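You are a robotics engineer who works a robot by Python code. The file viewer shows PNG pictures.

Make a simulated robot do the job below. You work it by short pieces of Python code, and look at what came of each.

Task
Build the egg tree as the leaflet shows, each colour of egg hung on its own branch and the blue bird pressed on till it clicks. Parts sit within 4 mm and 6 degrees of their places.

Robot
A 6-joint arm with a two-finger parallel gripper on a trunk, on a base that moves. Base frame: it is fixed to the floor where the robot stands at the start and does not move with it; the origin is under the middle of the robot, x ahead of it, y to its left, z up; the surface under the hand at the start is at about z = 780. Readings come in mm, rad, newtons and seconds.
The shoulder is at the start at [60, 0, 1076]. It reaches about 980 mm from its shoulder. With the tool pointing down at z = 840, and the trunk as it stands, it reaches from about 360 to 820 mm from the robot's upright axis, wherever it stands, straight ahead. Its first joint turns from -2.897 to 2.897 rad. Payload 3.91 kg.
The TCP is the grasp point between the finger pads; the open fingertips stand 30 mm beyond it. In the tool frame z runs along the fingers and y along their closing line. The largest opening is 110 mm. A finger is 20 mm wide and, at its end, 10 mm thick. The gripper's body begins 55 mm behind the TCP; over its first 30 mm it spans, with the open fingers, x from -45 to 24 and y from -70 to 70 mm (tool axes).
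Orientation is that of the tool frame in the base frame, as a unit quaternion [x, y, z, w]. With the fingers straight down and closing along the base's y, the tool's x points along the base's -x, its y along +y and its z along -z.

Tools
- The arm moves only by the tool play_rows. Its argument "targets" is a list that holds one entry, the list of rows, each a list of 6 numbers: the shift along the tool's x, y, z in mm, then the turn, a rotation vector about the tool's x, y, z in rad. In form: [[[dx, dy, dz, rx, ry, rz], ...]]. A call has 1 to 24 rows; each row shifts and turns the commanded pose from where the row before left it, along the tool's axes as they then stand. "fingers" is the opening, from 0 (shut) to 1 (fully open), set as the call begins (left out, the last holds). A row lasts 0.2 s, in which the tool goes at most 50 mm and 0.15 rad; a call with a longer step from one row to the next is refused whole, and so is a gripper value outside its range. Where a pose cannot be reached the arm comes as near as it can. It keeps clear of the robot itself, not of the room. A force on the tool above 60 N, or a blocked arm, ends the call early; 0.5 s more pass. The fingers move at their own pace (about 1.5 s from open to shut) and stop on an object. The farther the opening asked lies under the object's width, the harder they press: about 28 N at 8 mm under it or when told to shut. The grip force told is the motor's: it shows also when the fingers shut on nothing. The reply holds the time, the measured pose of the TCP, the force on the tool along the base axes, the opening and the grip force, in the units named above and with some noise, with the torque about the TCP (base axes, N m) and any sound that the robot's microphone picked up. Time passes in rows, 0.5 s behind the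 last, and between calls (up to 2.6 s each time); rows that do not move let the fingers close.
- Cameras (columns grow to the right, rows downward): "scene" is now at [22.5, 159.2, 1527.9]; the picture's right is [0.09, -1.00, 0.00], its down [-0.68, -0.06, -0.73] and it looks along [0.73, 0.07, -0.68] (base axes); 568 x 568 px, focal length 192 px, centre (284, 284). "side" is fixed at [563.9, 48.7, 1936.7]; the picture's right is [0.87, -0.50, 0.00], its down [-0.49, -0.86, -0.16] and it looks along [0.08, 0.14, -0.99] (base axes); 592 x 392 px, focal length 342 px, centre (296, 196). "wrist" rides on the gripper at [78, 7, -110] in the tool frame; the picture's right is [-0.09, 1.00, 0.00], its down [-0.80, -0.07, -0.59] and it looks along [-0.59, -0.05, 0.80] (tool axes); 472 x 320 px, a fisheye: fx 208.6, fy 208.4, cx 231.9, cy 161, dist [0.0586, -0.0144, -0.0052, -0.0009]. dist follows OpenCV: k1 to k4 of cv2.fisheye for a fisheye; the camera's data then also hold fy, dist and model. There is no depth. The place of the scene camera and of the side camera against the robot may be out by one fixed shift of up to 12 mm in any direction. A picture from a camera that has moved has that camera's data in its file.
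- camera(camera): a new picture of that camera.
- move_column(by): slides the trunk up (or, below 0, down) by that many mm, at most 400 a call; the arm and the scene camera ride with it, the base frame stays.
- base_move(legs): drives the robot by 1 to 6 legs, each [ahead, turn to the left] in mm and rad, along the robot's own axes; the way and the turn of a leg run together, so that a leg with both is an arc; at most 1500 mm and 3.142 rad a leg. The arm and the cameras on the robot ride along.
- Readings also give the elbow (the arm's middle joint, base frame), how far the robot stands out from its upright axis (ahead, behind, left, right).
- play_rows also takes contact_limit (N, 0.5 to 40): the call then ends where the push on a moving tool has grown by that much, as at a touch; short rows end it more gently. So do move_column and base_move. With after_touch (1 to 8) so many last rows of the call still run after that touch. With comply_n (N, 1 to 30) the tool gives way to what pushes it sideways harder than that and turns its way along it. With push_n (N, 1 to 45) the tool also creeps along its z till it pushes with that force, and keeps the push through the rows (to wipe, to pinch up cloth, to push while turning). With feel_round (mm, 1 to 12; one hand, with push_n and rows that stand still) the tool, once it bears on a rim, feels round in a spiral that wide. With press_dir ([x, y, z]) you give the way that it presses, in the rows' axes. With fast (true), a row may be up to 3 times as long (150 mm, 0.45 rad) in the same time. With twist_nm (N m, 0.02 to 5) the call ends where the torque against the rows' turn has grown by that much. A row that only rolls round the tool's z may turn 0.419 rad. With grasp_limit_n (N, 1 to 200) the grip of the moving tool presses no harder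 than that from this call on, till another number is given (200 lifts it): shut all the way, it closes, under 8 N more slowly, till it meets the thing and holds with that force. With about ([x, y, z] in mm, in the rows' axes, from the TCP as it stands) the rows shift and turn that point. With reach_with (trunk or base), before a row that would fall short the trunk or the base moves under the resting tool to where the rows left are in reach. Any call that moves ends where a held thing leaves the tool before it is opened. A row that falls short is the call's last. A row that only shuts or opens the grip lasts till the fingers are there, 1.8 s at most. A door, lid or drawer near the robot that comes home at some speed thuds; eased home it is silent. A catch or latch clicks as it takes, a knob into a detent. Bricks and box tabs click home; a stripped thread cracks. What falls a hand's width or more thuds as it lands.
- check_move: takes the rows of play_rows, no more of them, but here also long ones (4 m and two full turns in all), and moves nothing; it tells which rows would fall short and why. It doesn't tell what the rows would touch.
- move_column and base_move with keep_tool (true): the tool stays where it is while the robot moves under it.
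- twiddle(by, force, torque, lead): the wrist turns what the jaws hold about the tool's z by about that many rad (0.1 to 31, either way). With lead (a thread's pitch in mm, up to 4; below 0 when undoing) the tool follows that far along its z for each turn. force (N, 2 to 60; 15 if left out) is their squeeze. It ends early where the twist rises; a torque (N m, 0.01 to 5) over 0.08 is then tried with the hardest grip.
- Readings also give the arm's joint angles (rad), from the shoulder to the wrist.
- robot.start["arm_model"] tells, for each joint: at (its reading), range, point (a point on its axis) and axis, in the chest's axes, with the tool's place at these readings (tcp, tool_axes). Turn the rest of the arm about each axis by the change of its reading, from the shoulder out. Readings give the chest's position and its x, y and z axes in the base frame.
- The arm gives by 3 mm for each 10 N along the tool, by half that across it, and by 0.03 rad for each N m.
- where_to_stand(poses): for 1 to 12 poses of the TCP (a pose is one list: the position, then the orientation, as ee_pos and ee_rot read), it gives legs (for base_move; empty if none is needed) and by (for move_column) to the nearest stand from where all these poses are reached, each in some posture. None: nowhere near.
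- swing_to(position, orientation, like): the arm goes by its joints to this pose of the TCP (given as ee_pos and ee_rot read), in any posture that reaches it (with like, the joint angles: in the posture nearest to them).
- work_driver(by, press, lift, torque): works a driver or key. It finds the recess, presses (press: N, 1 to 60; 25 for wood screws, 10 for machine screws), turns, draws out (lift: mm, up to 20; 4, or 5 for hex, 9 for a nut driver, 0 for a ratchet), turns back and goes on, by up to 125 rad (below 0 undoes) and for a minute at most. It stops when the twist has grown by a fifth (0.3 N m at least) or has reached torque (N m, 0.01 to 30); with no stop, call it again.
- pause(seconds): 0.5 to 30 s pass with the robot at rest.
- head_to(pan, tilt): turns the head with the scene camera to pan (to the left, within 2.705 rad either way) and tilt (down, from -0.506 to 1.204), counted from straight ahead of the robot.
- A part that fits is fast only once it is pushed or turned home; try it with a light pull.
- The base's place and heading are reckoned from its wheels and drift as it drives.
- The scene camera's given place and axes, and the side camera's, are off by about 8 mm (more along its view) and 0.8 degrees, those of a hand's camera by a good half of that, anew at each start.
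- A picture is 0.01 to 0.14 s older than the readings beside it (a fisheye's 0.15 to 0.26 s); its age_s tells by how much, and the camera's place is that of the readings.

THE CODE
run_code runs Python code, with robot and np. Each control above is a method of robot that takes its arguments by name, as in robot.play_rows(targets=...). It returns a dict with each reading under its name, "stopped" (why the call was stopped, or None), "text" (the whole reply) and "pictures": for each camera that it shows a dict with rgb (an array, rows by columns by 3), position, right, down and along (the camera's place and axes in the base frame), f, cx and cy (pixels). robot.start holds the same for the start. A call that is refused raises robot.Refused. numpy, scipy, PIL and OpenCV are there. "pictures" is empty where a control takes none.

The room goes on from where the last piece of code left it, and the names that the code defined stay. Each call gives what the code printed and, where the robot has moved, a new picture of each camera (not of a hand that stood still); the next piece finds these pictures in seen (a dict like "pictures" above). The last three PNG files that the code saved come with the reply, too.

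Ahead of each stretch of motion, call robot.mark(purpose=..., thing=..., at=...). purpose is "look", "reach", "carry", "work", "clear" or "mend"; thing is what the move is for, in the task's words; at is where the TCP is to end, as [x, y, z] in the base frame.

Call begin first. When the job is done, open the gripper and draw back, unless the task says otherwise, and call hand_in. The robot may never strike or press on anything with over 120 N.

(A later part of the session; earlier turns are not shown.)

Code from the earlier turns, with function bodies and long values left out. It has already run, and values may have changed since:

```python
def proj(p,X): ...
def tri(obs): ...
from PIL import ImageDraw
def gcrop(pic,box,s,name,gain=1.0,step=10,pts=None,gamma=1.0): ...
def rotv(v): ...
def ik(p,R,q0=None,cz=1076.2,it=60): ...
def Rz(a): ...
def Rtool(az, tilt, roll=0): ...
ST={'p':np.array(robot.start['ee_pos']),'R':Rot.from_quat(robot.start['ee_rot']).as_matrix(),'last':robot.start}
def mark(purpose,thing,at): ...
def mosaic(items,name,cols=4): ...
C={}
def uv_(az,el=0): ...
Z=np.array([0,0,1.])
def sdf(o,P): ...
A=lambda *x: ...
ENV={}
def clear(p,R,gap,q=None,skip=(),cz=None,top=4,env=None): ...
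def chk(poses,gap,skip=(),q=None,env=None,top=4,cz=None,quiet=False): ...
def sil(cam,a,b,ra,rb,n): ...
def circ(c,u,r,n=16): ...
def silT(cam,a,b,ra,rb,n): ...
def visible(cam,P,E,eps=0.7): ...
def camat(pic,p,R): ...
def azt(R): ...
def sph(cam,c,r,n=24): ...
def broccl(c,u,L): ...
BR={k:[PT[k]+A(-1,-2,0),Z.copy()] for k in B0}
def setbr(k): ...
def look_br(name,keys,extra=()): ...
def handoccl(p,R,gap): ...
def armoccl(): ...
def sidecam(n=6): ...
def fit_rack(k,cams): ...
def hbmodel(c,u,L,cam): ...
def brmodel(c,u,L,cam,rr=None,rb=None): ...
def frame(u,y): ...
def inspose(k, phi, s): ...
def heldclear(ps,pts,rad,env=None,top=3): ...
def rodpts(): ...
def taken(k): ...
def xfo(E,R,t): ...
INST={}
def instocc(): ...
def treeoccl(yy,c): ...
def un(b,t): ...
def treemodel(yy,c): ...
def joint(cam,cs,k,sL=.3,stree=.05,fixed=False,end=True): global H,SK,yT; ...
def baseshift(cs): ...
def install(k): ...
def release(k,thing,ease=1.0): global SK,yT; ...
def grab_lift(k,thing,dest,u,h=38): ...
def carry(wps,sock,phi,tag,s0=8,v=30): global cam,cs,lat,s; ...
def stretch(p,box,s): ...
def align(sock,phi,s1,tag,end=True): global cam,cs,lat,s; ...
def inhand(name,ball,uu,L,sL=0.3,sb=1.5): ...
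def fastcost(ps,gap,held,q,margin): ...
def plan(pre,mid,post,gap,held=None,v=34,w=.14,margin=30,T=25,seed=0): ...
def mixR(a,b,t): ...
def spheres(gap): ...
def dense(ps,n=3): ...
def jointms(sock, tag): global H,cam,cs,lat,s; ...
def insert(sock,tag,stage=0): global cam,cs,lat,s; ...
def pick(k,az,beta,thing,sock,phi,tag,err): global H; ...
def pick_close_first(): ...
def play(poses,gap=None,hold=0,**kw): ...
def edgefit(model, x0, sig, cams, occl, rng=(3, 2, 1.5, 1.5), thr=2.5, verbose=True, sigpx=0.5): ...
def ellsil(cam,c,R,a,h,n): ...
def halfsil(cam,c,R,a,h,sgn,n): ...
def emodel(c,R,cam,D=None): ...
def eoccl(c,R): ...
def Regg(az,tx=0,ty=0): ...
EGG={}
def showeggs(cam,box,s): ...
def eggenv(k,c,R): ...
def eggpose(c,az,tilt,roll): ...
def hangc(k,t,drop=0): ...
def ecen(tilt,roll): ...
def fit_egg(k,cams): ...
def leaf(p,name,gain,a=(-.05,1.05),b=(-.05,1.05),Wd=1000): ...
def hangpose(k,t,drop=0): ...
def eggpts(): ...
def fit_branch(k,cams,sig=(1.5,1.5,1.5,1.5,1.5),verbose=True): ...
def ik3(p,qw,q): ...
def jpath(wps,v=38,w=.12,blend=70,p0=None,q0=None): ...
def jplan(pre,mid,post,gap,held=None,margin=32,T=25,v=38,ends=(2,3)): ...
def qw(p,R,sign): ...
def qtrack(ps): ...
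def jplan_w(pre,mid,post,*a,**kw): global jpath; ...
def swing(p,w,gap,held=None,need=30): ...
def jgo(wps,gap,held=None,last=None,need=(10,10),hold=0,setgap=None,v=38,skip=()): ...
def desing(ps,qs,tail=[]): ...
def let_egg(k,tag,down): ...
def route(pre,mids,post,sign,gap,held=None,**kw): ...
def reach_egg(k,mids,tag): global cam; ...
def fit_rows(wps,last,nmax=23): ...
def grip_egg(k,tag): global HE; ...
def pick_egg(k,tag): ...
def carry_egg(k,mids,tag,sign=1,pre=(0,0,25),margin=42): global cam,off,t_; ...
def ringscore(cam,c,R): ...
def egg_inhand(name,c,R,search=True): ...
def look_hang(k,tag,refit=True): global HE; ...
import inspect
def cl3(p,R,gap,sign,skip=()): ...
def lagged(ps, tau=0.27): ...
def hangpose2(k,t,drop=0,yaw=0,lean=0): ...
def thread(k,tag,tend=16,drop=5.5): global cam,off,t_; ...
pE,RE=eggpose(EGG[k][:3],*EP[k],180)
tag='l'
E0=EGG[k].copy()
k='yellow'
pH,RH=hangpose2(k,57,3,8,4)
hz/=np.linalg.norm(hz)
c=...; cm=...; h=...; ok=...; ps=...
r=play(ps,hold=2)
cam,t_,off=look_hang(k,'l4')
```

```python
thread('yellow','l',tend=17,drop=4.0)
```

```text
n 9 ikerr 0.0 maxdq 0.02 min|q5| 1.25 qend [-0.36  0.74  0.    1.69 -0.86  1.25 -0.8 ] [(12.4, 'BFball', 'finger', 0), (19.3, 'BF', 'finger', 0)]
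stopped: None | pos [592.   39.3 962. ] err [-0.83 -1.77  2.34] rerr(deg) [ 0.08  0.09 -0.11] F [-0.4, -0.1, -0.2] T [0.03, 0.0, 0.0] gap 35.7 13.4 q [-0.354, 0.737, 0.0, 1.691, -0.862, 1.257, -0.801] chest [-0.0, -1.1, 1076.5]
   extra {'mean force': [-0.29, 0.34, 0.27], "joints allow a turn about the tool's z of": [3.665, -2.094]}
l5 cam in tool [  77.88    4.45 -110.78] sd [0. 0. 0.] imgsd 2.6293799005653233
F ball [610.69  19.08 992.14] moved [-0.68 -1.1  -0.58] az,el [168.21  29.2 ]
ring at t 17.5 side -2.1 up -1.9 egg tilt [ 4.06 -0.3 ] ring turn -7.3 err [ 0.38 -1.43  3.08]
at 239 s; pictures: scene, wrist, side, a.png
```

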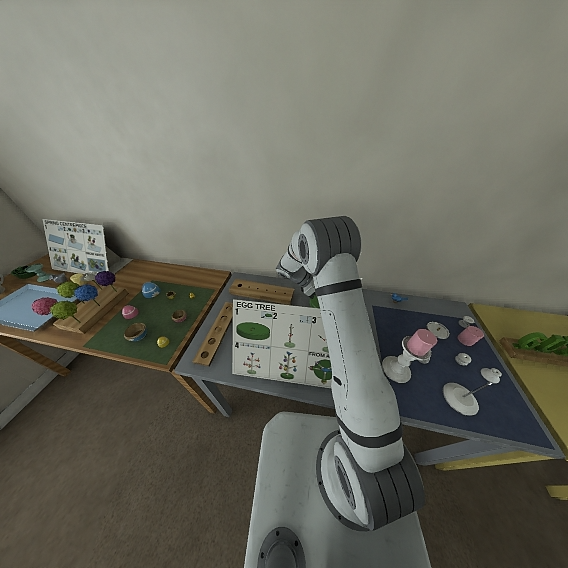

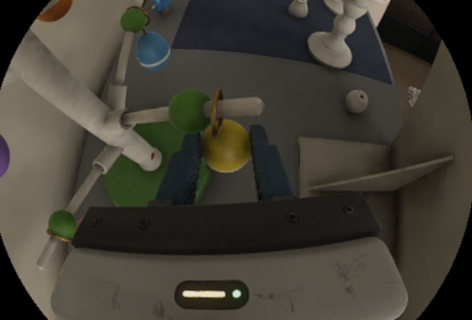

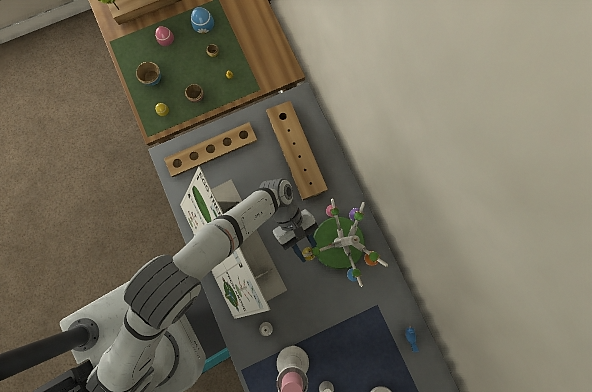

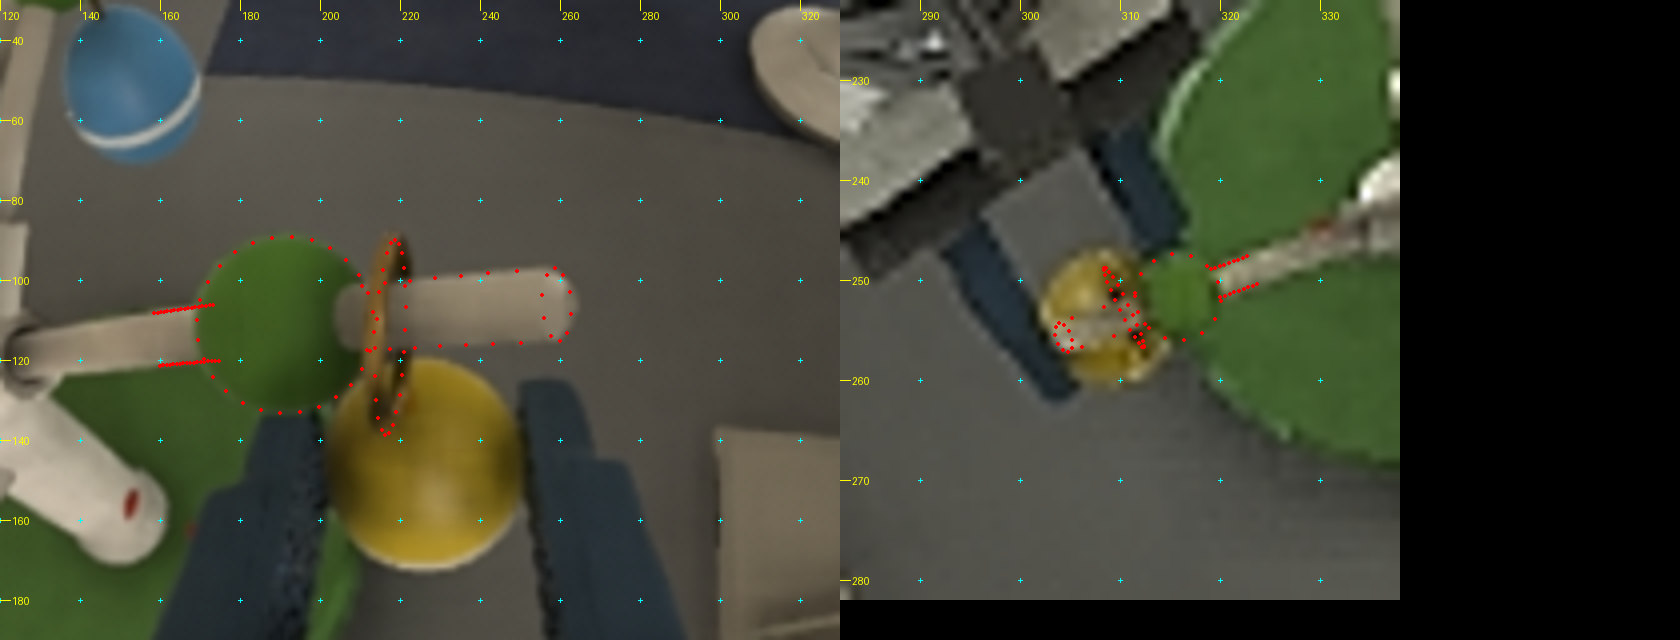

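```python
b,u=INST['F'];hd=u*[1,1,0];hd/=np.linalg.norm(hd)
play([(ST['p']-4.5*u-2.5*Z+1.5*np.cross(Z,hd),ST['R'])])
let_egg('yellow','l',0)
```

```text
stopped: None | pos [596.4  37.4 956.4] err [ 0.03 -1.4   1.43] rerr(deg) [-0.11  0.13 -0.39] F [-0.2, 0.1, 1.4] T [-0.02, -0.01, -0.02] gap 35.7 14.2 q [-0.351, 0.75, 0.0, 1.677, -0.864, 1.257, -0.801] chest [-0.0, -1.0, 1076.5]
   extra {"joints allow a turn about the tool's z of": [3.665, -2.094]}
n 5 ikerr 0.0 maxdq 0.02 min|q5| 1.26 qend [-0.43  0.76  0.    1.61 -0.81  1.33 -0.81] [(25.0, 'BF', 'finger', 0), (27.0, 'BFball', 'finger', 0), (29.5, 'sF', 'finger', 0), (31.3, 'E_yellowring', 'finger', 0)]
stopped: None | pos [596.4  37.4 956.1] err [ 0.03 -1.4   1.13] rerr(deg) [-0.11  0.13 -0.39] F [-0.1, 0.5, 0.6] T [-0.01, -0.02, 0.0] gap 54.6 0.2 q [-0.351, 0.75, 0.0, 1.677, -0.864, 1.255, -0.801] chest [-0.0, -1.1, 1076.5]
   extra {'mean force': [-0.18, -0.03, 0.31], "joints allow a turn about the tool's z of": [3.665, -2.094]}
stopped: None | pos [596.   83.6 971.4] err [-0.11 -1.2   0.43] rerr(deg) [-0.11  0.13 -0.39] F [-0.2, -0.3, 0.0] T [-0.02, 0.02, 0.01] gap 54.6 0.1 q [-0.422, 0.757, 0.0, 1.611, -0.808, 1.332, -0.813] chest [-0.0, -1.1, 1076.5]
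   extra {'mean force': [0.0, 0.13, -0.08], "joints allow a turn about the tool's z of": [3.665, -2.094]}
l6 cam in tool [  79.      5.42 -110.45] sd [0. 0. 0.] imgsd 3.642872544636312
F ball [610.76  19.14 992.77] moved [0.07 0.05 0.62] az,el [168.2  29.2]
fit [602.66  22.08 940.26 166.91   3.18  -0.78] 
 sd [0.13 0.38 0.68 1.14 0.57 0.21] n [55, 11] med px 0.245
ring minus ball [-8.82 -0.01  0.68]
at 242 s; pictures: scene, wrist, side, a.png
```

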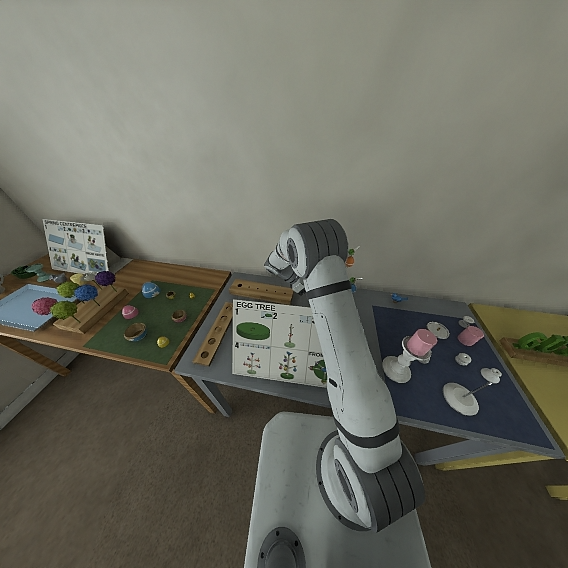

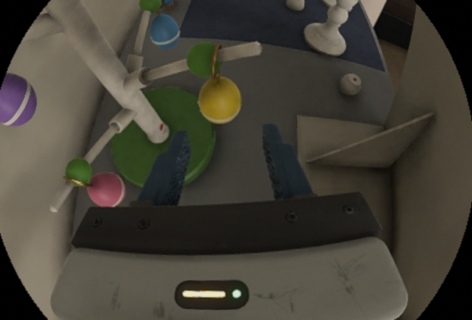

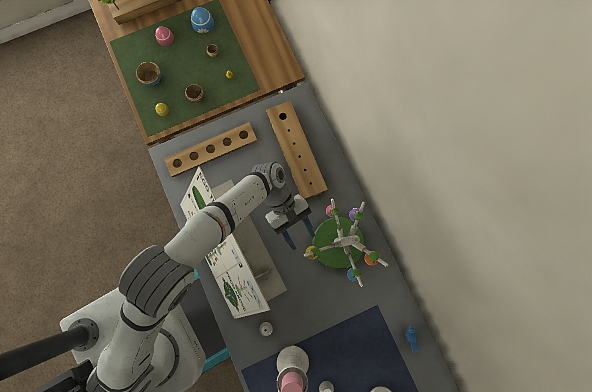

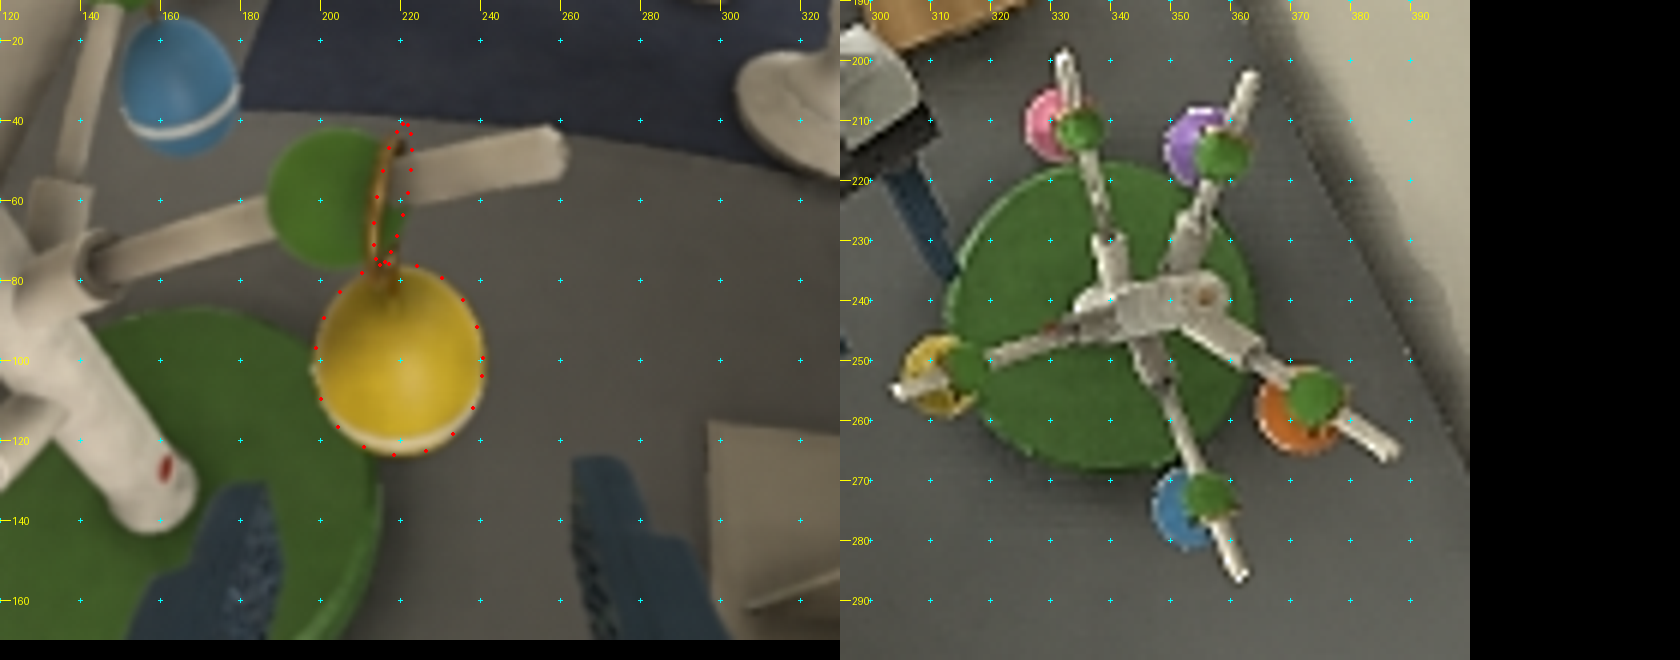

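```python
BP=A(745,-362,808);L=[]
for n,c in C.items():
    try:
        uv=proj(c,BP);h_,w_=c['rgb'].shape[:2]
        if 15<uv[0]<w_-15 and 10<uv[1]<h_-10: L.append((round(float(np.linalg.norm(np.array(c['position'])-BP))),n,uv.round()))
    except Exception as e: pass
print(sorted(L,key=lambda a:a[0]))
```

```text
[(364, 'h5', array([411., 193.])), (365, 'h4', array([389., 186.])), (377, 'h6', array([402., 165.])), (423, 'e6', array([136., 227.])), (423, 'e7', array([135., 234.])), (424, 'e4', array([136., 217.])), (459, 'j5', array([344., 274.])), (460, 'j6', array([341., 250.])), (461, 'j4', array([324., 267.])), (467, 'a1', array([ 60., 140.])), (508, 'a12', array([307., 106.])), (510, 'a10', array([307., 104.])), (510, 'a11', array([307., 104.])), (514, 'a9', array([307., 100.])), (521, 'a8', array([305.,  91.])), (564, 'l4', array([154.,  12.])), (573, 'g7', array([301.,  50.])), (583, 'g6', array([301.,  45.])), (584, 'a7', array([280., 108.])), (591, 'g5', array([300.,  41.])), (596, 'g4', array([298.,  40.])), (602, 'i4', array([285.,  10.])), (611, 'd7', array([204.,  18.])), (614, 'start', array([183., 209.])), (617, 'a13', array([279., 113.])), (619, 'd6', array([203.,  15.])), (629, 'd5', array([205.,  11.])), (680, 'd2', array([ 68., 158.])), (706, 'd1', array([ 76., 152.])), (730, 'c2', array([ 58., 160.])), (736, 'c3', array([ 59., 148.])), (764, 'c1', array([ 67., 154.])), (1149, 'scene', array([397., 298.])), (1219, 'side', array([411., 335.]))]
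at 242 s; pictures: none, as the robot has not moved
```

```python
C['side2']=sidecam(12)
def bc(n,pts=None,mm=62,P=None,sz=400):
    c=C[n];P=BP if P is None else P;uv=proj(c,P);r=int(mm*c['f']/np.linalg.norm(c['position']-P)*(1.25 if 'tp' in c else 1))+1;u,v=uv.astype(int)
    im=gcrop(c,(u-r,v-r,u+r,v+r),sz/2/r,None,1.7,pts=None if pts is None else proj(c,pts(c)));ImageDraw.Draw(im).text((5,sz-15),n,fill=(255,255,255));return im
mosaic([bc(n) for n in ['h5','h4','h6','a1','a12','a8','l4','g7','a7','e4','scene','side2']],'a.png',4)
```

```text
at 242 s; pictures: a.png
```

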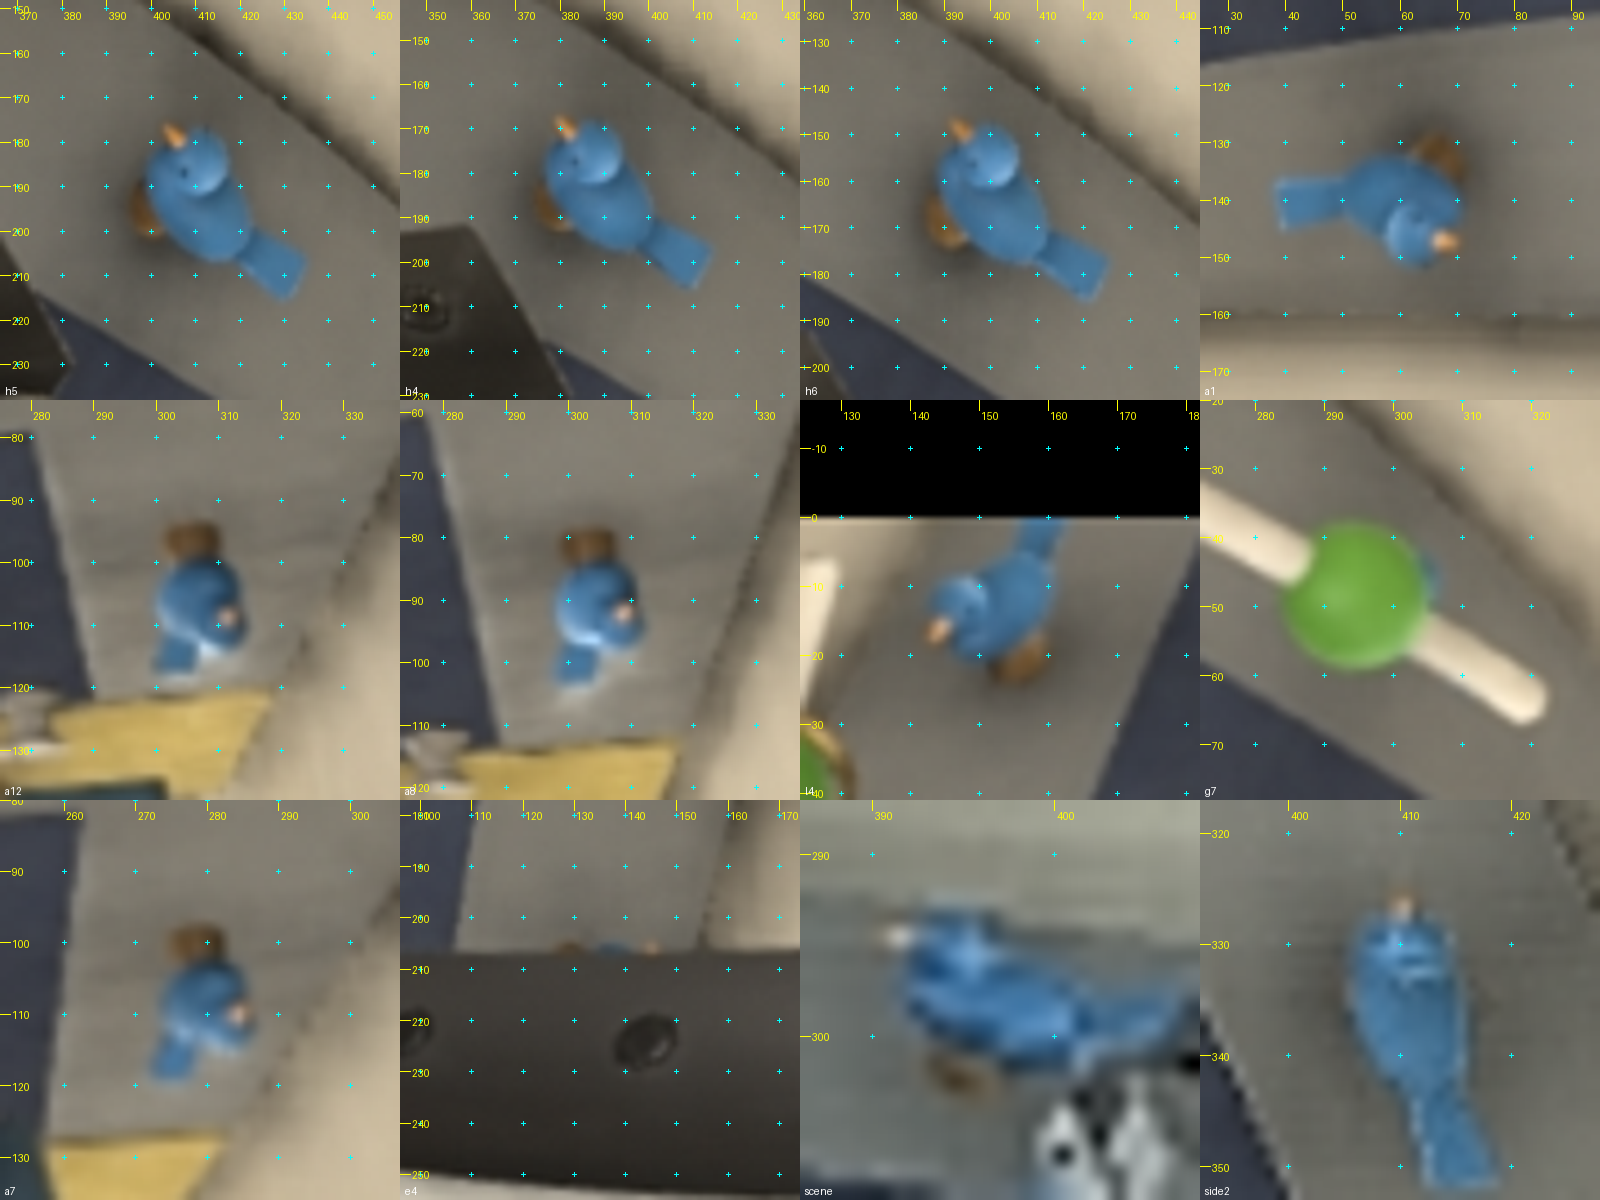

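```python
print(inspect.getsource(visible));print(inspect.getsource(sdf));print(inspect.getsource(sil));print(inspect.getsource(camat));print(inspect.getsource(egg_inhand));print(ENV['table'],ENV['peg'],ENV['trunk2'],ENV['wall'])
print('head',tri([(C['h5'],(410.5,184.5)),(C['a1'],(62.7,146.2)),(C['a12'],(309.7,109.8)),(C['l4'],(147,12.8)),(C['side2'],(410.8,330.8))]))
print('tailtip',tri([(C['h5'],(432.5,211)),(C['a1'],(38.7,141)),(C['a12'],(302.5,117.5)),(C['side2'],(416,352.3))]))
print('body',tri([(C['h5'],(410.5,194)),(C['a1'],(60,140.5)),(C['a12'],(306.8,106.5)),(C['side2'],(410.7,335.5))]))
```

```text
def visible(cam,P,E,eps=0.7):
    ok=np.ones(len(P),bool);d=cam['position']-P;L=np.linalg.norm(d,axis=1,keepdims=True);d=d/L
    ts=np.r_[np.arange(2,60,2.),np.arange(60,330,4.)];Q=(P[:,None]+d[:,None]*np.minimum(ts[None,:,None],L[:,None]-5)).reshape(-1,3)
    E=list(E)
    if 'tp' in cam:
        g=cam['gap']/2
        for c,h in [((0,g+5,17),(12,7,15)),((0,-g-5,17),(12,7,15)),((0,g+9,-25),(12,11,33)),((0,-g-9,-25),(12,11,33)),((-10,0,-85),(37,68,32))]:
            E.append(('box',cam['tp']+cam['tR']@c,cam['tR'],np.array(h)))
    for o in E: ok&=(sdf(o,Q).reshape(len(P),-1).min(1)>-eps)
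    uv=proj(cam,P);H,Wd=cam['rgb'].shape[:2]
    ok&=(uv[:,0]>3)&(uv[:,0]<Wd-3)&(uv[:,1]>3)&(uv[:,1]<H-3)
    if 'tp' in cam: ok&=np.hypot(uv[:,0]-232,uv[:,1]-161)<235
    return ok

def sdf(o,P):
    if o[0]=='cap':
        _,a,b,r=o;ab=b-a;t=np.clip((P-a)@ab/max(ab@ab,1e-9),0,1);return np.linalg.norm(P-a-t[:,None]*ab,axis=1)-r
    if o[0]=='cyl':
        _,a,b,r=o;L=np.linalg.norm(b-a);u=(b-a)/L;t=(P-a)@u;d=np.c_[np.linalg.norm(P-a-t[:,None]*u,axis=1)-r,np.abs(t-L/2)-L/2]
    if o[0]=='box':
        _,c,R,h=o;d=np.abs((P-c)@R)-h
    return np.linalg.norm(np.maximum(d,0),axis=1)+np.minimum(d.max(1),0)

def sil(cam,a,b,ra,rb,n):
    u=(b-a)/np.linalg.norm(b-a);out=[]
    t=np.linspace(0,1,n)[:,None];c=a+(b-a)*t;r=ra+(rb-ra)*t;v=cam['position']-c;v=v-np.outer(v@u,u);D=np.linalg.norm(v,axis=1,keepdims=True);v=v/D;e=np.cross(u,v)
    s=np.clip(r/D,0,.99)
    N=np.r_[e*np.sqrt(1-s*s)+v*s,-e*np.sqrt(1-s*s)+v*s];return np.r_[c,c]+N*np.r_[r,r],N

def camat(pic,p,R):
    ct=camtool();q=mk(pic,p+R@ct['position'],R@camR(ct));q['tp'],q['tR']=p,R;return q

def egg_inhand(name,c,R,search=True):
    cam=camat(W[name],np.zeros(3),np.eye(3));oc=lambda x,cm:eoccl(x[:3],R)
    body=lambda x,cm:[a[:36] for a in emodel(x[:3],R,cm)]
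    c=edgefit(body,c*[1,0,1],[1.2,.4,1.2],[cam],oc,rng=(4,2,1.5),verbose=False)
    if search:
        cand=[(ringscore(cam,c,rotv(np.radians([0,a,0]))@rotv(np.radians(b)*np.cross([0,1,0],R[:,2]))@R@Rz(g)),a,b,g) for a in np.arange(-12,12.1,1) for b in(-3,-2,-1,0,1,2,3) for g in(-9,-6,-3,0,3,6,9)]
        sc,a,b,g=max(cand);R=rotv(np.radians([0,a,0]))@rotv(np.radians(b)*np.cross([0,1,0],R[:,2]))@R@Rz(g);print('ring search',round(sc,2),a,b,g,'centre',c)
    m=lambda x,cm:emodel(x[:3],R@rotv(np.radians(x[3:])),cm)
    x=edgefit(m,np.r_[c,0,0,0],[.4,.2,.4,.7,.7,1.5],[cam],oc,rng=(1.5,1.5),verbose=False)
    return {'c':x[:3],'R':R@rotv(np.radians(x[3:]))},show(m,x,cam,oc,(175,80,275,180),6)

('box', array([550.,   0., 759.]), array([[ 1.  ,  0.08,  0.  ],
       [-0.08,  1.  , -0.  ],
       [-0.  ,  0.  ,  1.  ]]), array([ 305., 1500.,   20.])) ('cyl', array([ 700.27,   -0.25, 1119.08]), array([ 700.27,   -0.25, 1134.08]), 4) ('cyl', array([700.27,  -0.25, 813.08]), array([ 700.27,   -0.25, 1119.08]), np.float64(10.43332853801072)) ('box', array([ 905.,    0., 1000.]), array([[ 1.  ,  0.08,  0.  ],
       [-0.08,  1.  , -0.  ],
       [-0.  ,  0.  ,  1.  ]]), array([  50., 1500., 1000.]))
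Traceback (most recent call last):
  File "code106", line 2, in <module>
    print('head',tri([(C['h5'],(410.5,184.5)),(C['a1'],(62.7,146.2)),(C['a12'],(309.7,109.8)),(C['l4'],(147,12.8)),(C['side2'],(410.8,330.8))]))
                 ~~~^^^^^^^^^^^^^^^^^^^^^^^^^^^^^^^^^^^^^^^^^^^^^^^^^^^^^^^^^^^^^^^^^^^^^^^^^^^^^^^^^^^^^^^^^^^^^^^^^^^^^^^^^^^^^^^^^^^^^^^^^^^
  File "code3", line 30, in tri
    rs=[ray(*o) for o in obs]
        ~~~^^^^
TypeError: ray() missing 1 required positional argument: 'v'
at 242 s; pictures: none, as the robot has not moved
```

```python
print('head',tri([(C['h5'],410.5,184.5),(C['a1'],62.7,146.2),(C['a12'],309.7,109.8),(C['l4'],147,12.8),(C['side2'],410.8,330.8)]))
print('tailtip',tri([(C['h5'],432.5,211),(C['a1'],38.7,141),(C['a12'],302.5,117.5),(C['side2'],416,352.3)]))
print('body',tri([(C['h5'],410.5,194),(C['a1'],60,140.5),(C['a12'],306.8,106.5),(C['side2'],410.7,335.5)]))
_sdf=sdf
def sdf(o,P):
    if o[0]=='ell':
        _,c,R,h=o;q=((P-c)@R)/h;k0=np.linalg.norm(q,axis=1);k1=np.linalg.norm(q/h,axis=1);return k0*(k0-1)/np.maximum(k1,1e-9)
    return _sdf(o,P)
def ell3(cam,c,R,h,n):
    Sx=R@np.diag(h);o=np.linalg.solve(Sx,cam['position']-c);P,N,T=sph({'position':o},np.zeros(3),1,n);T=T@Sx.T
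    return c+P@Sx.T,N,T/np.linalg.norm(T,axis=1,keepdims=True)
def seg(a,b,n):
    t=np.linspace(.12,.88,n)[:,None];T=np.tile((b-a)/np.linalg.norm(b-a),(n,1));return a+(b-a)*t,T,T
# shape: rf, bx,bz,a,b,c, hx,hz,hr, tx,tz,tang,tw, kx,kz
def bmodel(o,R,s,cam):
    rf,bx,bz,a,b,c,hx,hz,hr,tx,tz,ta,tw=s[:13];w=lambda *v:o+R@A(*v);d=A(np.cos(np.radians(ta)),0,-np.sin(np.radians(ta)))
    t0=A(tx,0,tz);Y=A(0,tw,0)
    parts=[silT(cam,w(0,0,1.5),w(0,0,12),rf,rf,5),circ(o,R[:,2],rf,24),ell3(cam,w(bx,0,bz),R,A(a,b,c),48),sph(cam,w(hx,0,hz),hr,24),
           seg(w(*(t0-Y)),w(*(t0+Y)),4),seg(w(*(t0-Y)),w(*(t0-Y+22*d)),6),seg(w(*(t0+Y)),w(*(t0+Y+22*d)),6)]
    return [np.concatenate([p[i] for p in parts]) for i in range(3)]
def boccl(o,R,s):
    rf,bx,bz,a,b,c,hx,hz,hr,tx,tz,ta,tw=s[:13];w=lambda *v:o+R@A(*v);Rt=rotv(A(0,np.radians(ta),0))
    return [('cyl',o,w(0,0,16),rf),('ell',w(bx,0,bz),R,A(a,b,c)),('ell',w(hx,0,hz),R,A(hr,hr,hr)),('box',w(*(A(tx,0,tz)+15*Rt[:,0])),R@Rt,A(14.5,tw-.6,2))]
cams=[C[n] for n in ['h5','h4','h6','a1','a12','a8','a7','l4','side2']]
x0=np.r_[745,-360,779,70, 11,0,27,27,17,16, 16,43,11, -47,42,25,9, np.zeros(3*len(cams))]
idx={id(c):i for i,c in enumerate(cams)}
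def bo(x,c): i=idx[id(c)];return x[:3]+x[17+3*i:20+3*i]
sig=np.r_[4,4,1,6, 2,3,3,3,2,2, 4,4,2, 5,5,10,2,[1.2]*3*len(cams)]
xb=edgefit(lambda x,c:bmodel(bo(x,c),Rz(x[3]),x[4:17],c),x0,sig,cams,lambda x,c:boccl(bo(x,c),Rz(x[3]),x[4:17]),rng=(3,2.5,2,1.5,1.2),verbose=False)
print(xb[:17]);print(xb[17:].reshape(-1,3))
def bpts(c,x=None):
    x=xb;P=bmodel(bo(x,c),Rz(x[3]),x[4:17],c)[0];return P[visible(c,P,boccl(bo(x,c),Rz(x[3]),x[4:17]))]
mosaic([bc(n,bpts) for n in ['h5','h4','h6','a1','a12','a7','l4','side2']],'a.png',4)
```

```text
head (array([ 751.28, -345.23,  821.62]), array([0.19, 1.42, 1.43, 2.4 , 1.44]))
tailtip (array([ 729.  , -404.73,  825.26]), array([1.82, 1.39, 1.1 , 0.93]))
body (array([ 744.18, -361.84,  808.39]), array([1.02, 1.19, 0.29, 0.3 ]))
[ 744.92 -361.1   780.53   70.59   10.78   -0.97   26.74   25.52   15.05   14.4    17.96   43.59    9.29  -44.75   44.73   31.66    8.85]
[[-0.36 -0.41  0.28]
 [ 2.87  1.12  0.33]
 [-0.63  1.26 -0.77]
 [-0.63 -1.11  0.84]
 [-0.56 -0.04  0.2 ]
 [-1.94 -0.27  0.81]
 [ 0.14 -0.21  0.84]
 [ 1.27  0.64 -0.71]
 [-0.17 -1.1   0.37]]
at 242 s; pictures: a.png
```

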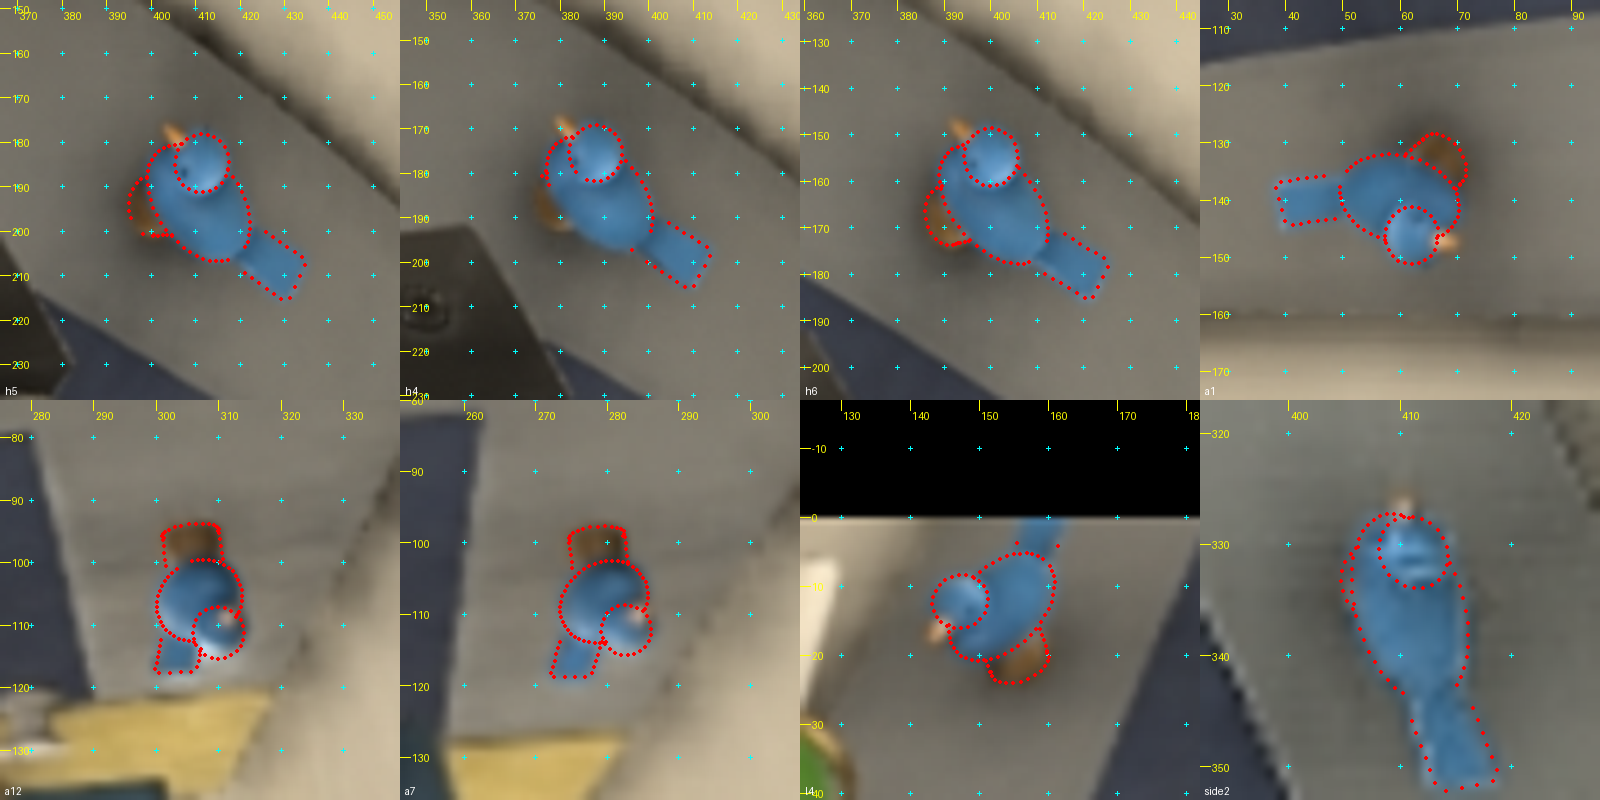

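```python
BS=xb[4:17].copy();BO=xb[:3].copy();BAZ=xb[3]
def birdenv(o,R): return {'bird%d'%i:e for i,e in enumerate(boccl(o,R,BS))}
ENV.update(birdenv(BO,Rz(BAZ)));BK=tuple('bird%d'%i for i in range(4))
def bpose(o,az,tilt,dep=19,side=0):
    R=rotv(uv_(az,0)*np.radians(side))@Rtool(az,tilt,0);return o+Rz(az)@A(0,0,BS[2])-dep*R[:,2],R
TOP=A(700.3,-0.25,1119)
print([ (j['range']) for j in robot.start['arm_model']['joints']] if 'joints' in robot.start['arm_model'] else robot.start['arm_model'])
for tilt in (0.1,15,22,30,40):
    a=cl3(*bpose(BO,BAZ,tilt),48,1,BK);b=cl3(*bpose(BO+70*Z,BAZ,tilt),48,1,BK);c=cl3(*bpose(TOP,77.1,tilt),48,1);d=cl3(*bpose(TOP+50*Z,77.1,tilt),48,1)
    print(tilt,'\n  pick',a,'\n  up',b[1:],'\n  press',c,'\n  over',d[1:])
def pc(n,mm=28,sz=500,P=TOP+3*Z,pts=None):
    return bc(n,pts,mm,P,sz)
L=[]
for n,c in C.items():
    if 'tp' in c:
        uv=proj(c,TOP+14*Z)
        if 15<uv[0]<457 and 4<uv[1]<310 and np.hypot(uv[0]-232,uv[1]-161)<235 and n[0] in 'cdefghijkl': L.append((round(float(np.linalg.norm(c['position']-TOP))),n,uv.round()))
print(L)
mosaic([pc(n[1]) for n in sorted(L,key=lambda a:a[0])[:6]],'a.png',3)
```

```text
{'at': [0.55519, 0.03211, 0.0, 2.13925, -0.00017, 0.97005, -0.55519], 'range': [[-2.86234, 2.86234], [-1.46608, 2.05949], [0.0, 0.0], [0.03491, 2.56563], [-2.86234, 2.86234], [-2.00713, 2.00713], [-3.00197, 3.00197]], 'point': [[60.0, 0.0, -159.8], [59.9, 0.0, 0.2], [63.2, -2.0, 120.1], [103.0, -26.7, 398.7], [204.1, -89.5, 363.0], [380.5, -198.9, 220.8], [380.5, -198.9, 150.8]], 'axis': [[0.0, 0.0, -1.0], [0.5271, 0.8498, 0.0], [0.0, 0.0, 0.0], [0.5271, 0.8498, 0.0], [0.7011, -0.4348, -0.5652], [0.5271, 0.8498, 0.0], [0.0, -0.0001, -1.0]], 'slides': [False, False, False, False, False, False, False], 'tcp': [380.5, -198.9,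 15.8], 'tool_axes': [[-1.0, 0.0, 0.0], [0.0, 1.0, -0.0001], [0.0, -0.0001, -1.0]]}
Traceback (most recent call last):
  File "code108", line 9, in <module>
    a=cl3(*bpose(BO,BAZ,tilt),48,1,BK);b=cl3(*bpose(BO+70*Z,BAZ,tilt),48,1,BK);c=cl3(*bpose(TOP,77.1,tilt),48,1);d=cl3(*bpose(TOP+50*Z,77.1,tilt),48,1)
  File "code82", line 5, in cl3
    w=qw(p,R,sign)
  File "code65", line 45, in qw
    q=c[0].copy()
      ~^^^
IndexError: list index out of range
at 242 s; pictures: none, as the robot has not moved
```

```python
def ikb(p,R,cz=1076.5):
    q,e=ik(p,R,np.r_[-np.arctan2(p[1],p[0]),.8,0,1.0,0.3,1.4,0.],cz);return q,round(e,2),sorted(clear(p,R,48,q,BK,cz=cz))[:1]
print(Rtool(70,30,0), ST['R'])
for tilt in (0.1,15,22,30,40):
    print(tilt,'\n  pick',ikb(*bpose(BO,BAZ,tilt)),'\n  up',ikb(*bpose(BO+70*Z,BAZ,tilt)))
    for cz in (1076.5,1170):
        print('  press',cz,ikb(*bpose(TOP,77.1,tilt),cz),'\n  over',ikb(*bpose(TOP+40*Z,77.1,tilt),cz))
def pc(n,mm=28,sz=500,P=TOP+3*Z,pts=None):
    return bc(n,pts,mm,P,sz)
L=[]
for n,c in C.items():
    if 'tp' in c:
        uv=proj(c,TOP+14*Z)
        if 15<uv[0]<457 and 4<uv[1]<310 and np.hypot(uv[0]-232,uv[1]-161)<235 and n[0] in 'cdefghijkl': L.append((round(float(np.linalg.norm(c['position']-TOP))),n,uv.round()))
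print(L)
mosaic([pc(n[1]) for n in sorted(L,key=lambda a:a[0])[:6]],'a.png',3)
```

```text
[[-0.3  -0.94  0.17]
 [-0.81  0.34  0.47]
 [-0.5   0.   -0.87]] [[ 0.1  -0.99  0.  ]
 [-0.64 -0.07 -0.77]
 [ 0.77  0.07 -0.64]]
0.1 
  pick (array([ 0.49,  1.61,  0.  ,  0.05,  0.  ,  1.49, -1.72]), np.float64(0.01), [(-37.5, 'candle', 'upper')]) 
  up (array([ 0.49,  1.47,  0.  ,  0.14,  0.  ,  1.53, -1.72]), np.float64(0.0), [(-11.4, 'candle', 'upper')])
  press 1076.5 (array([ 0.  ,  0.64,  0.  ,  1.05,  0.  ,  1.45, -1.35]), np.float64(0.0), [(20.1, 'peg', 'finger')]) 
  over (array([ 0.  ,  0.64,  0.  ,  0.94,  0.  ,  1.56, -1.35]), np.float64(0.0), [(45.3, 'peg', 'finger')])
  press 1170 (array([ 0.  ,  0.67,  0.  ,  1.24,  0.  ,  1.23, -1.35]), np.float64(0.0), [(20.1, 'peg', 'finger')]) 
  over (array([ 0.  ,  0.65,  0.  ,  1.17,  0.  ,  1.32, -1.35]), np.float64(0.0), [(45.3, 'peg', 'finger')])
15 
  pick (array([ 0.56,  1.48,  0.  ,  0.33,  0.25,  1.39, -1.84]), np.float64(0.05), [(-19.3, 'candle', 'upper')]) 
  up (array([ 0.56,  1.39,  0.  ,  0.33,  0.25,  1.48, -1.82]), np.float64(0.04), [(5.4, 'wall', 'body')])
  press 1076.5 (array([ 0.09,  0.6 ,  0.  ,  1.13,  0.26,  1.38, -1.48]), np.float64(0.0), [(19.8, 'trunk2', 'finger')]) 
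  over (array([ 0.09,  0.6 ,  0.  ,  1.02,  0.26,  1.48, -1.45]), np.float64(0.0), [(43.8, 'peg', 'finger')])
  press 1170 (array([ 0.09,  0.65,  0.  ,  1.3 ,  0.28,  1.17, -1.54]), np.float64(0.0), [(19.8, 'trunk2', 'finger')]) 
  over (array([ 0.09,  0.62,  0.  ,  1.24,  0.27,  1.25, -1.52]), np.float64(0.0), [(43.8, 'peg', 'finger')])
22 
  pick (array([ 0.59,  1.48,  0.  ,  0.35,  0.37,  1.42, -1.9 ]), np.float64(0.07), [(-20.5, 'candle', 'upper')]) 
  up (array([ 0.59,  1.4 ,  0.  ,  0.33,  0.36,  1.51, -1.86]), np.float64(0.07), [(8.0, 'wall', 'body')])
  press 1076.5 (array([ 0.13,  0.6 ,  0.  ,  1.16,  0.39,  1.36, -1.56]), np.float64(0.0), [(19.0, 'trunk2', 'finger')]) 
  over (array([ 0.13,  0.59,  0.  ,  1.06,  0.38,  1.46, -1.52]), np.float64(0.0), [(42.9, 'peg', 'finger')])
  press 1170 (array([ 0.13,  0.65,  0.  ,  1.33,  0.42,  1.16, -1.65]), np.float64(0.0), [(19.0, 'trunk2', 'finger')]) 
  over (array([ 0.13,  0.62,  0.  ,  1.27,  0.41,  1.24, -1.61]), np.float64(0.0), [(42.9, 'peg', 'finger')])
30 
  pick (array([ 0.62,  1.46,  0.  ,  0.42,  0.49,  1.44, -1.97]), np.float64(0.1), [(-14.1, 'candle', 'upper')]) 
  up (array([ 0.62,  1.4 ,  0.  ,  0.36,  0.49,  1.54, -1.91]), np.float64(0.09), [(7.4, 'candle', 'upper')])
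  press 1076.5 (array([ 0.18,  0.6 ,  0.  ,  1.2 ,  0.54,  1.35, -1.64]), np.float64(0.0), [(18.3, 'trunk2', 'finger')]) 
  over (array([ 0.18,  0.59,  0.  ,  1.11,  0.53,  1.44, -1.59]), np.float64(0.0), [(42.3, 'peg', 'finger')])
  press 1170 (array([ 0.18,  0.66,  0.  ,  1.36,  0.57,  1.17, -1.76]), np.float64(0.0), [(18.3, 'trunk2', 'finger')]) 
  over (array([ 0.18,  0.62,  0.  ,  1.3 ,  0.56,  1.24, -1.71]), np.float64(0.0), [(42.3, 'peg', 'finger')])
40 
  pick (array([ 0.66,  1.67,  0.  ,  0.03,  0.63,  1.67, -1.91]), np.float64(0.14), [(-98.0, 'candle', 'upper')]) 
  up (array([ 0.66,  1.39,  0.  ,  0.45,  0.63,  1.56, -1.99]), np.float64(0.12), [(13.2, 'candle', 'upper')])
  press 1076.5 (array([ 0.23,  0.6 ,  0.  ,  1.25,  0.72,  1.36, -1.76]), np.float64(0.0), [(18.0, 'trunk2', 'finger')]) 
  over (array([ 0.23,  0.59,  0.  ,  1.17,  0.71,  1.43, -1.69]), np.float64(0.0), [(41.9, 'peg', 'finger')])
  press 1170 (array([ 0.23,  0.68,  0.  ,  1.39,  0.76,  1.2 , -1.9 ]), np.float64(0.0), [(18.0, 'trunk2', 'finger')]) 
  over (array([ 0.23,  0.64,  0.  ,  1.34,  0.74,  1.26, -1.84]), np.float64(0.0), [(41.9, 'peg', 'finger')])
[(427, 'c1', array([ 99., 301.])), (383, 'c3', array([ 83., 303.])), (160, 'd4', array([93., 40.])), (168, 'd5', array([100.,  49.])), (160, 'd6', array([93., 67.])), (153, 'd7', array([93., 84.])), (270, 'f1', array([194., 219.])), (297, 'f2', array([257., 120.])), (182, 'f4', array([304.,  10.])), (168, 'f6', array([308.,  28.])), (157, 'f7', array([313.,  47.])), (270, 'f3', array([306.,  64.])), (141, 'i4', array([402.,  13.])), (165, 'j4', array([54., 61.])), (123, 'j5', array([61., 39.]))]
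at 242 s; pictures: a.png
```

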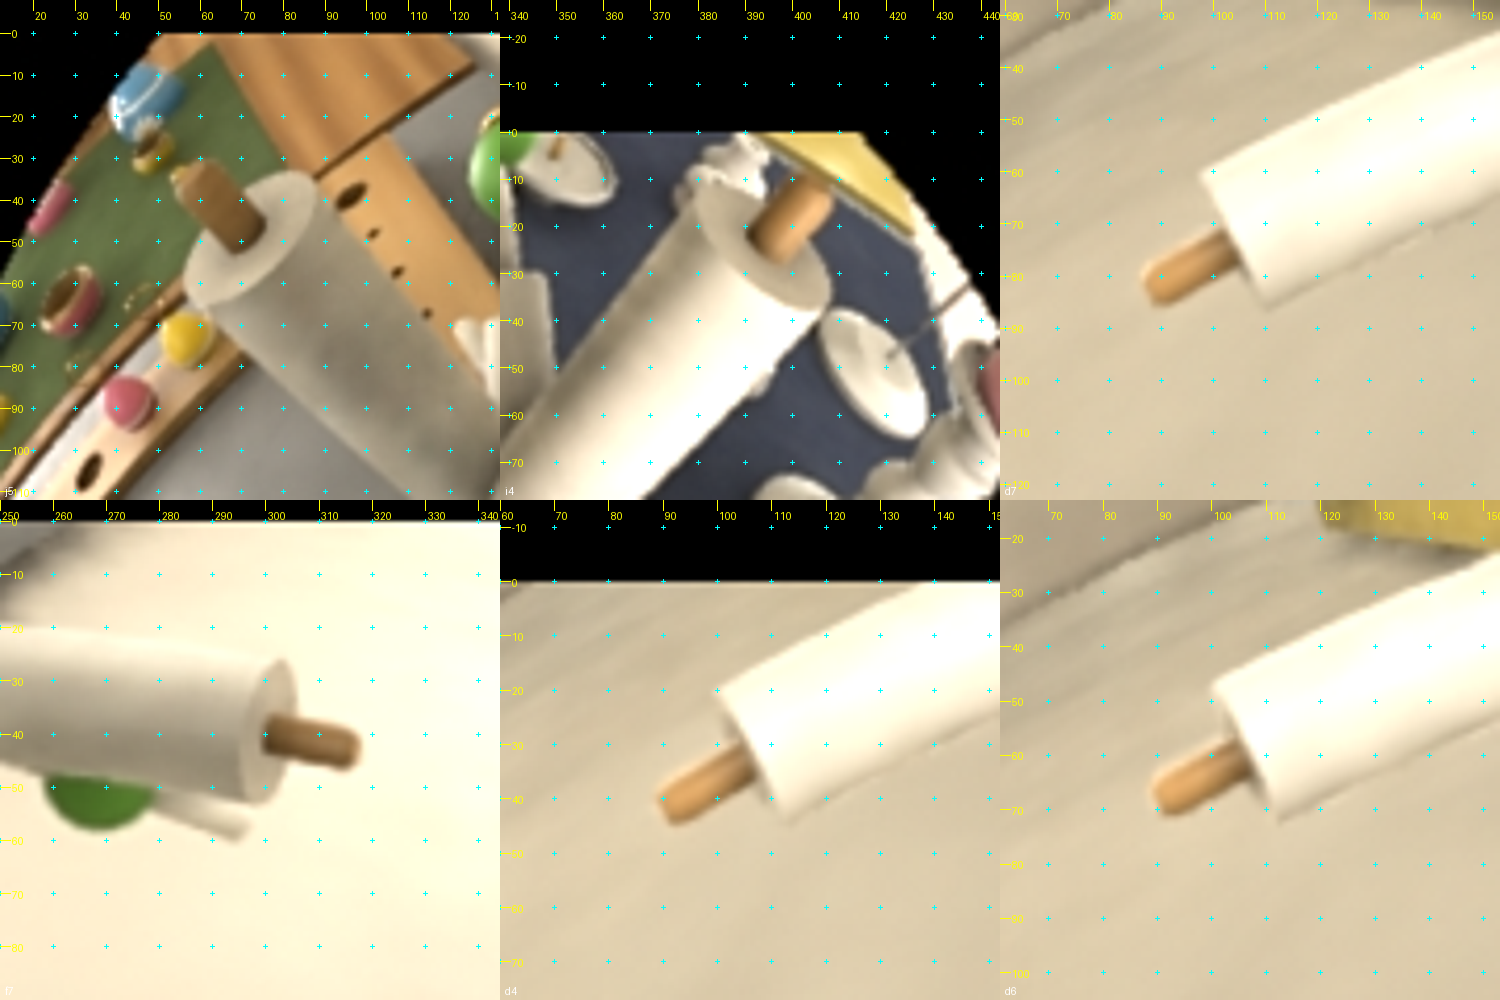

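```python
def tipz(p,R,g): return min((p+R@A(x,s*(g/2+10),30))[2] for x in(-10,10) for s in(-1,1))-779.5
for side in (-15,-20,-25):
  for tilt in (12,20,28):
    p,R=bpose(BO,BAZ,tilt,23,side);q,e,_=ikb(p,R)
    print(side,tilt,azt(R),'pick',q,e,clear(p,R,42,q,BK+('table',),cz=1076.5)[:3],'tip',round(tipz(p,R,42),1),'| press',ikb(*bpose(TOP,77.1,tilt,23,side))[0])
print(ENV['candle'],ENV['pricket'])
```

```text
-15 12 [20. 19.] pick [ 0.56  1.22  0.    0.89  0.35  0.86 -2.03] 0.0 [(28.3, 'wall', 'body'), (50.0, 'bird3', 'body'), (56.6, 'bird2', 'body')] tip 11.1 | press [ 0.06  0.45  0.    1.39  0.19  1.02 -1.51]
-15 20 [35. 25.] pick [ 0.6   1.27  0.    0.81  0.5   0.97 -2.15] 0.0 [(32.1, 'wall', 'body'), (44.2, 'bird3', 'body'), (55.1, 'candle', 'upper')] tip 10.1 | press [ 0.11  0.45  0.    1.41  0.38  1.02 -1.66]
-15 28 [45. 31.] pick [ 0.64  1.34  0.    0.69  0.62  1.11 -2.22] 0.0 [(30.7, 'candle', 'upper'), (35.6, 'wall', 'body'), (39.3, 'bird3', 'body')] tip 9.2 | press [ 0.16  0.45  0.    1.43  0.56  1.04 -1.81]
-20 12 [12. 23.] pick [ 0.57  1.17  0.    1.01  0.44  0.71 -2.14] 0.0 [(37.0, 'wall', 'body'), (50.0, 'bird3', 'body'), (57.1, 'bird2', 'body')] tip 8.8 | press [ 0.05  0.4   0.    1.47  0.19  0.9  -1.53]
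-20 20 [27. 28.] pick [ 0.61  1.22  0.    0.94  0.59  0.84 -2.27] 0.0 [(41.1, 'wall', 'body'), (44.2, 'bird3', 'body'), (59.4, 'bird1', 'body')] tip 7.8 | press [ 0.11  0.4   0.    1.49  0.4   0.9  -1.71]
-20 28 [38. 34.] pick [ 0.64  1.28  0.    0.83  0.7   0.98 -2.35] 0.0 [(39.3, 'bird3', 'body'), (44.6, 'wall', 'body'), (50.2, 'candle', 'upper')] tip 6.9 | press [ 0.16  0.41  0.    1.51  0.59  0.93 -1.89]
-25 12 [ 7. 28.] pick [ 0.57  1.13  0.    1.12  0.57  0.59 -2.28] 0.0 [(45.9, 'wall', 'body'), (50.0, 'bird3', 'body'), (57.7, 'bird2', 'body')] tip 6.6 | press [ 0.05  0.36  0.    1.55  0.19  0.77 -1.54]
-25 20 [21. 32.] pick [ 0.61  1.18  0.    1.04  0.71  0.73 -2.42] 0.0 [(44.2, 'bird3', 'body'), (47.8, 'wall', 'finger'), (57.1, 'table', 'body')] tip 5.6 | press [ 0.1   0.36  0.    1.57  0.43  0.78 -1.77]
-25 28 [32. 37.] pick [ 0.65  1.24  0.    0.94  0.81  0.89 -2.5 ] 0.0 [(39.3, 'bird3', 'body'), (48.4, 'wall', 'finger'), (50.0, 'table', 'body')] tip 4.8 | press [ 0.16  0.38  0.    1.58  0.65  0.83 -1.98]
('cyl', array([ 379.18, -248.13,  780.  ]), array([ 379.18, -248.13, 1035.68]), 48) ('cyl', array([ 294.73, -436.93,  780.  ]), array([ 294.73, -436.93,  939.34]), 12)
at 242 s; pictures: none, as the robot has not moved
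```

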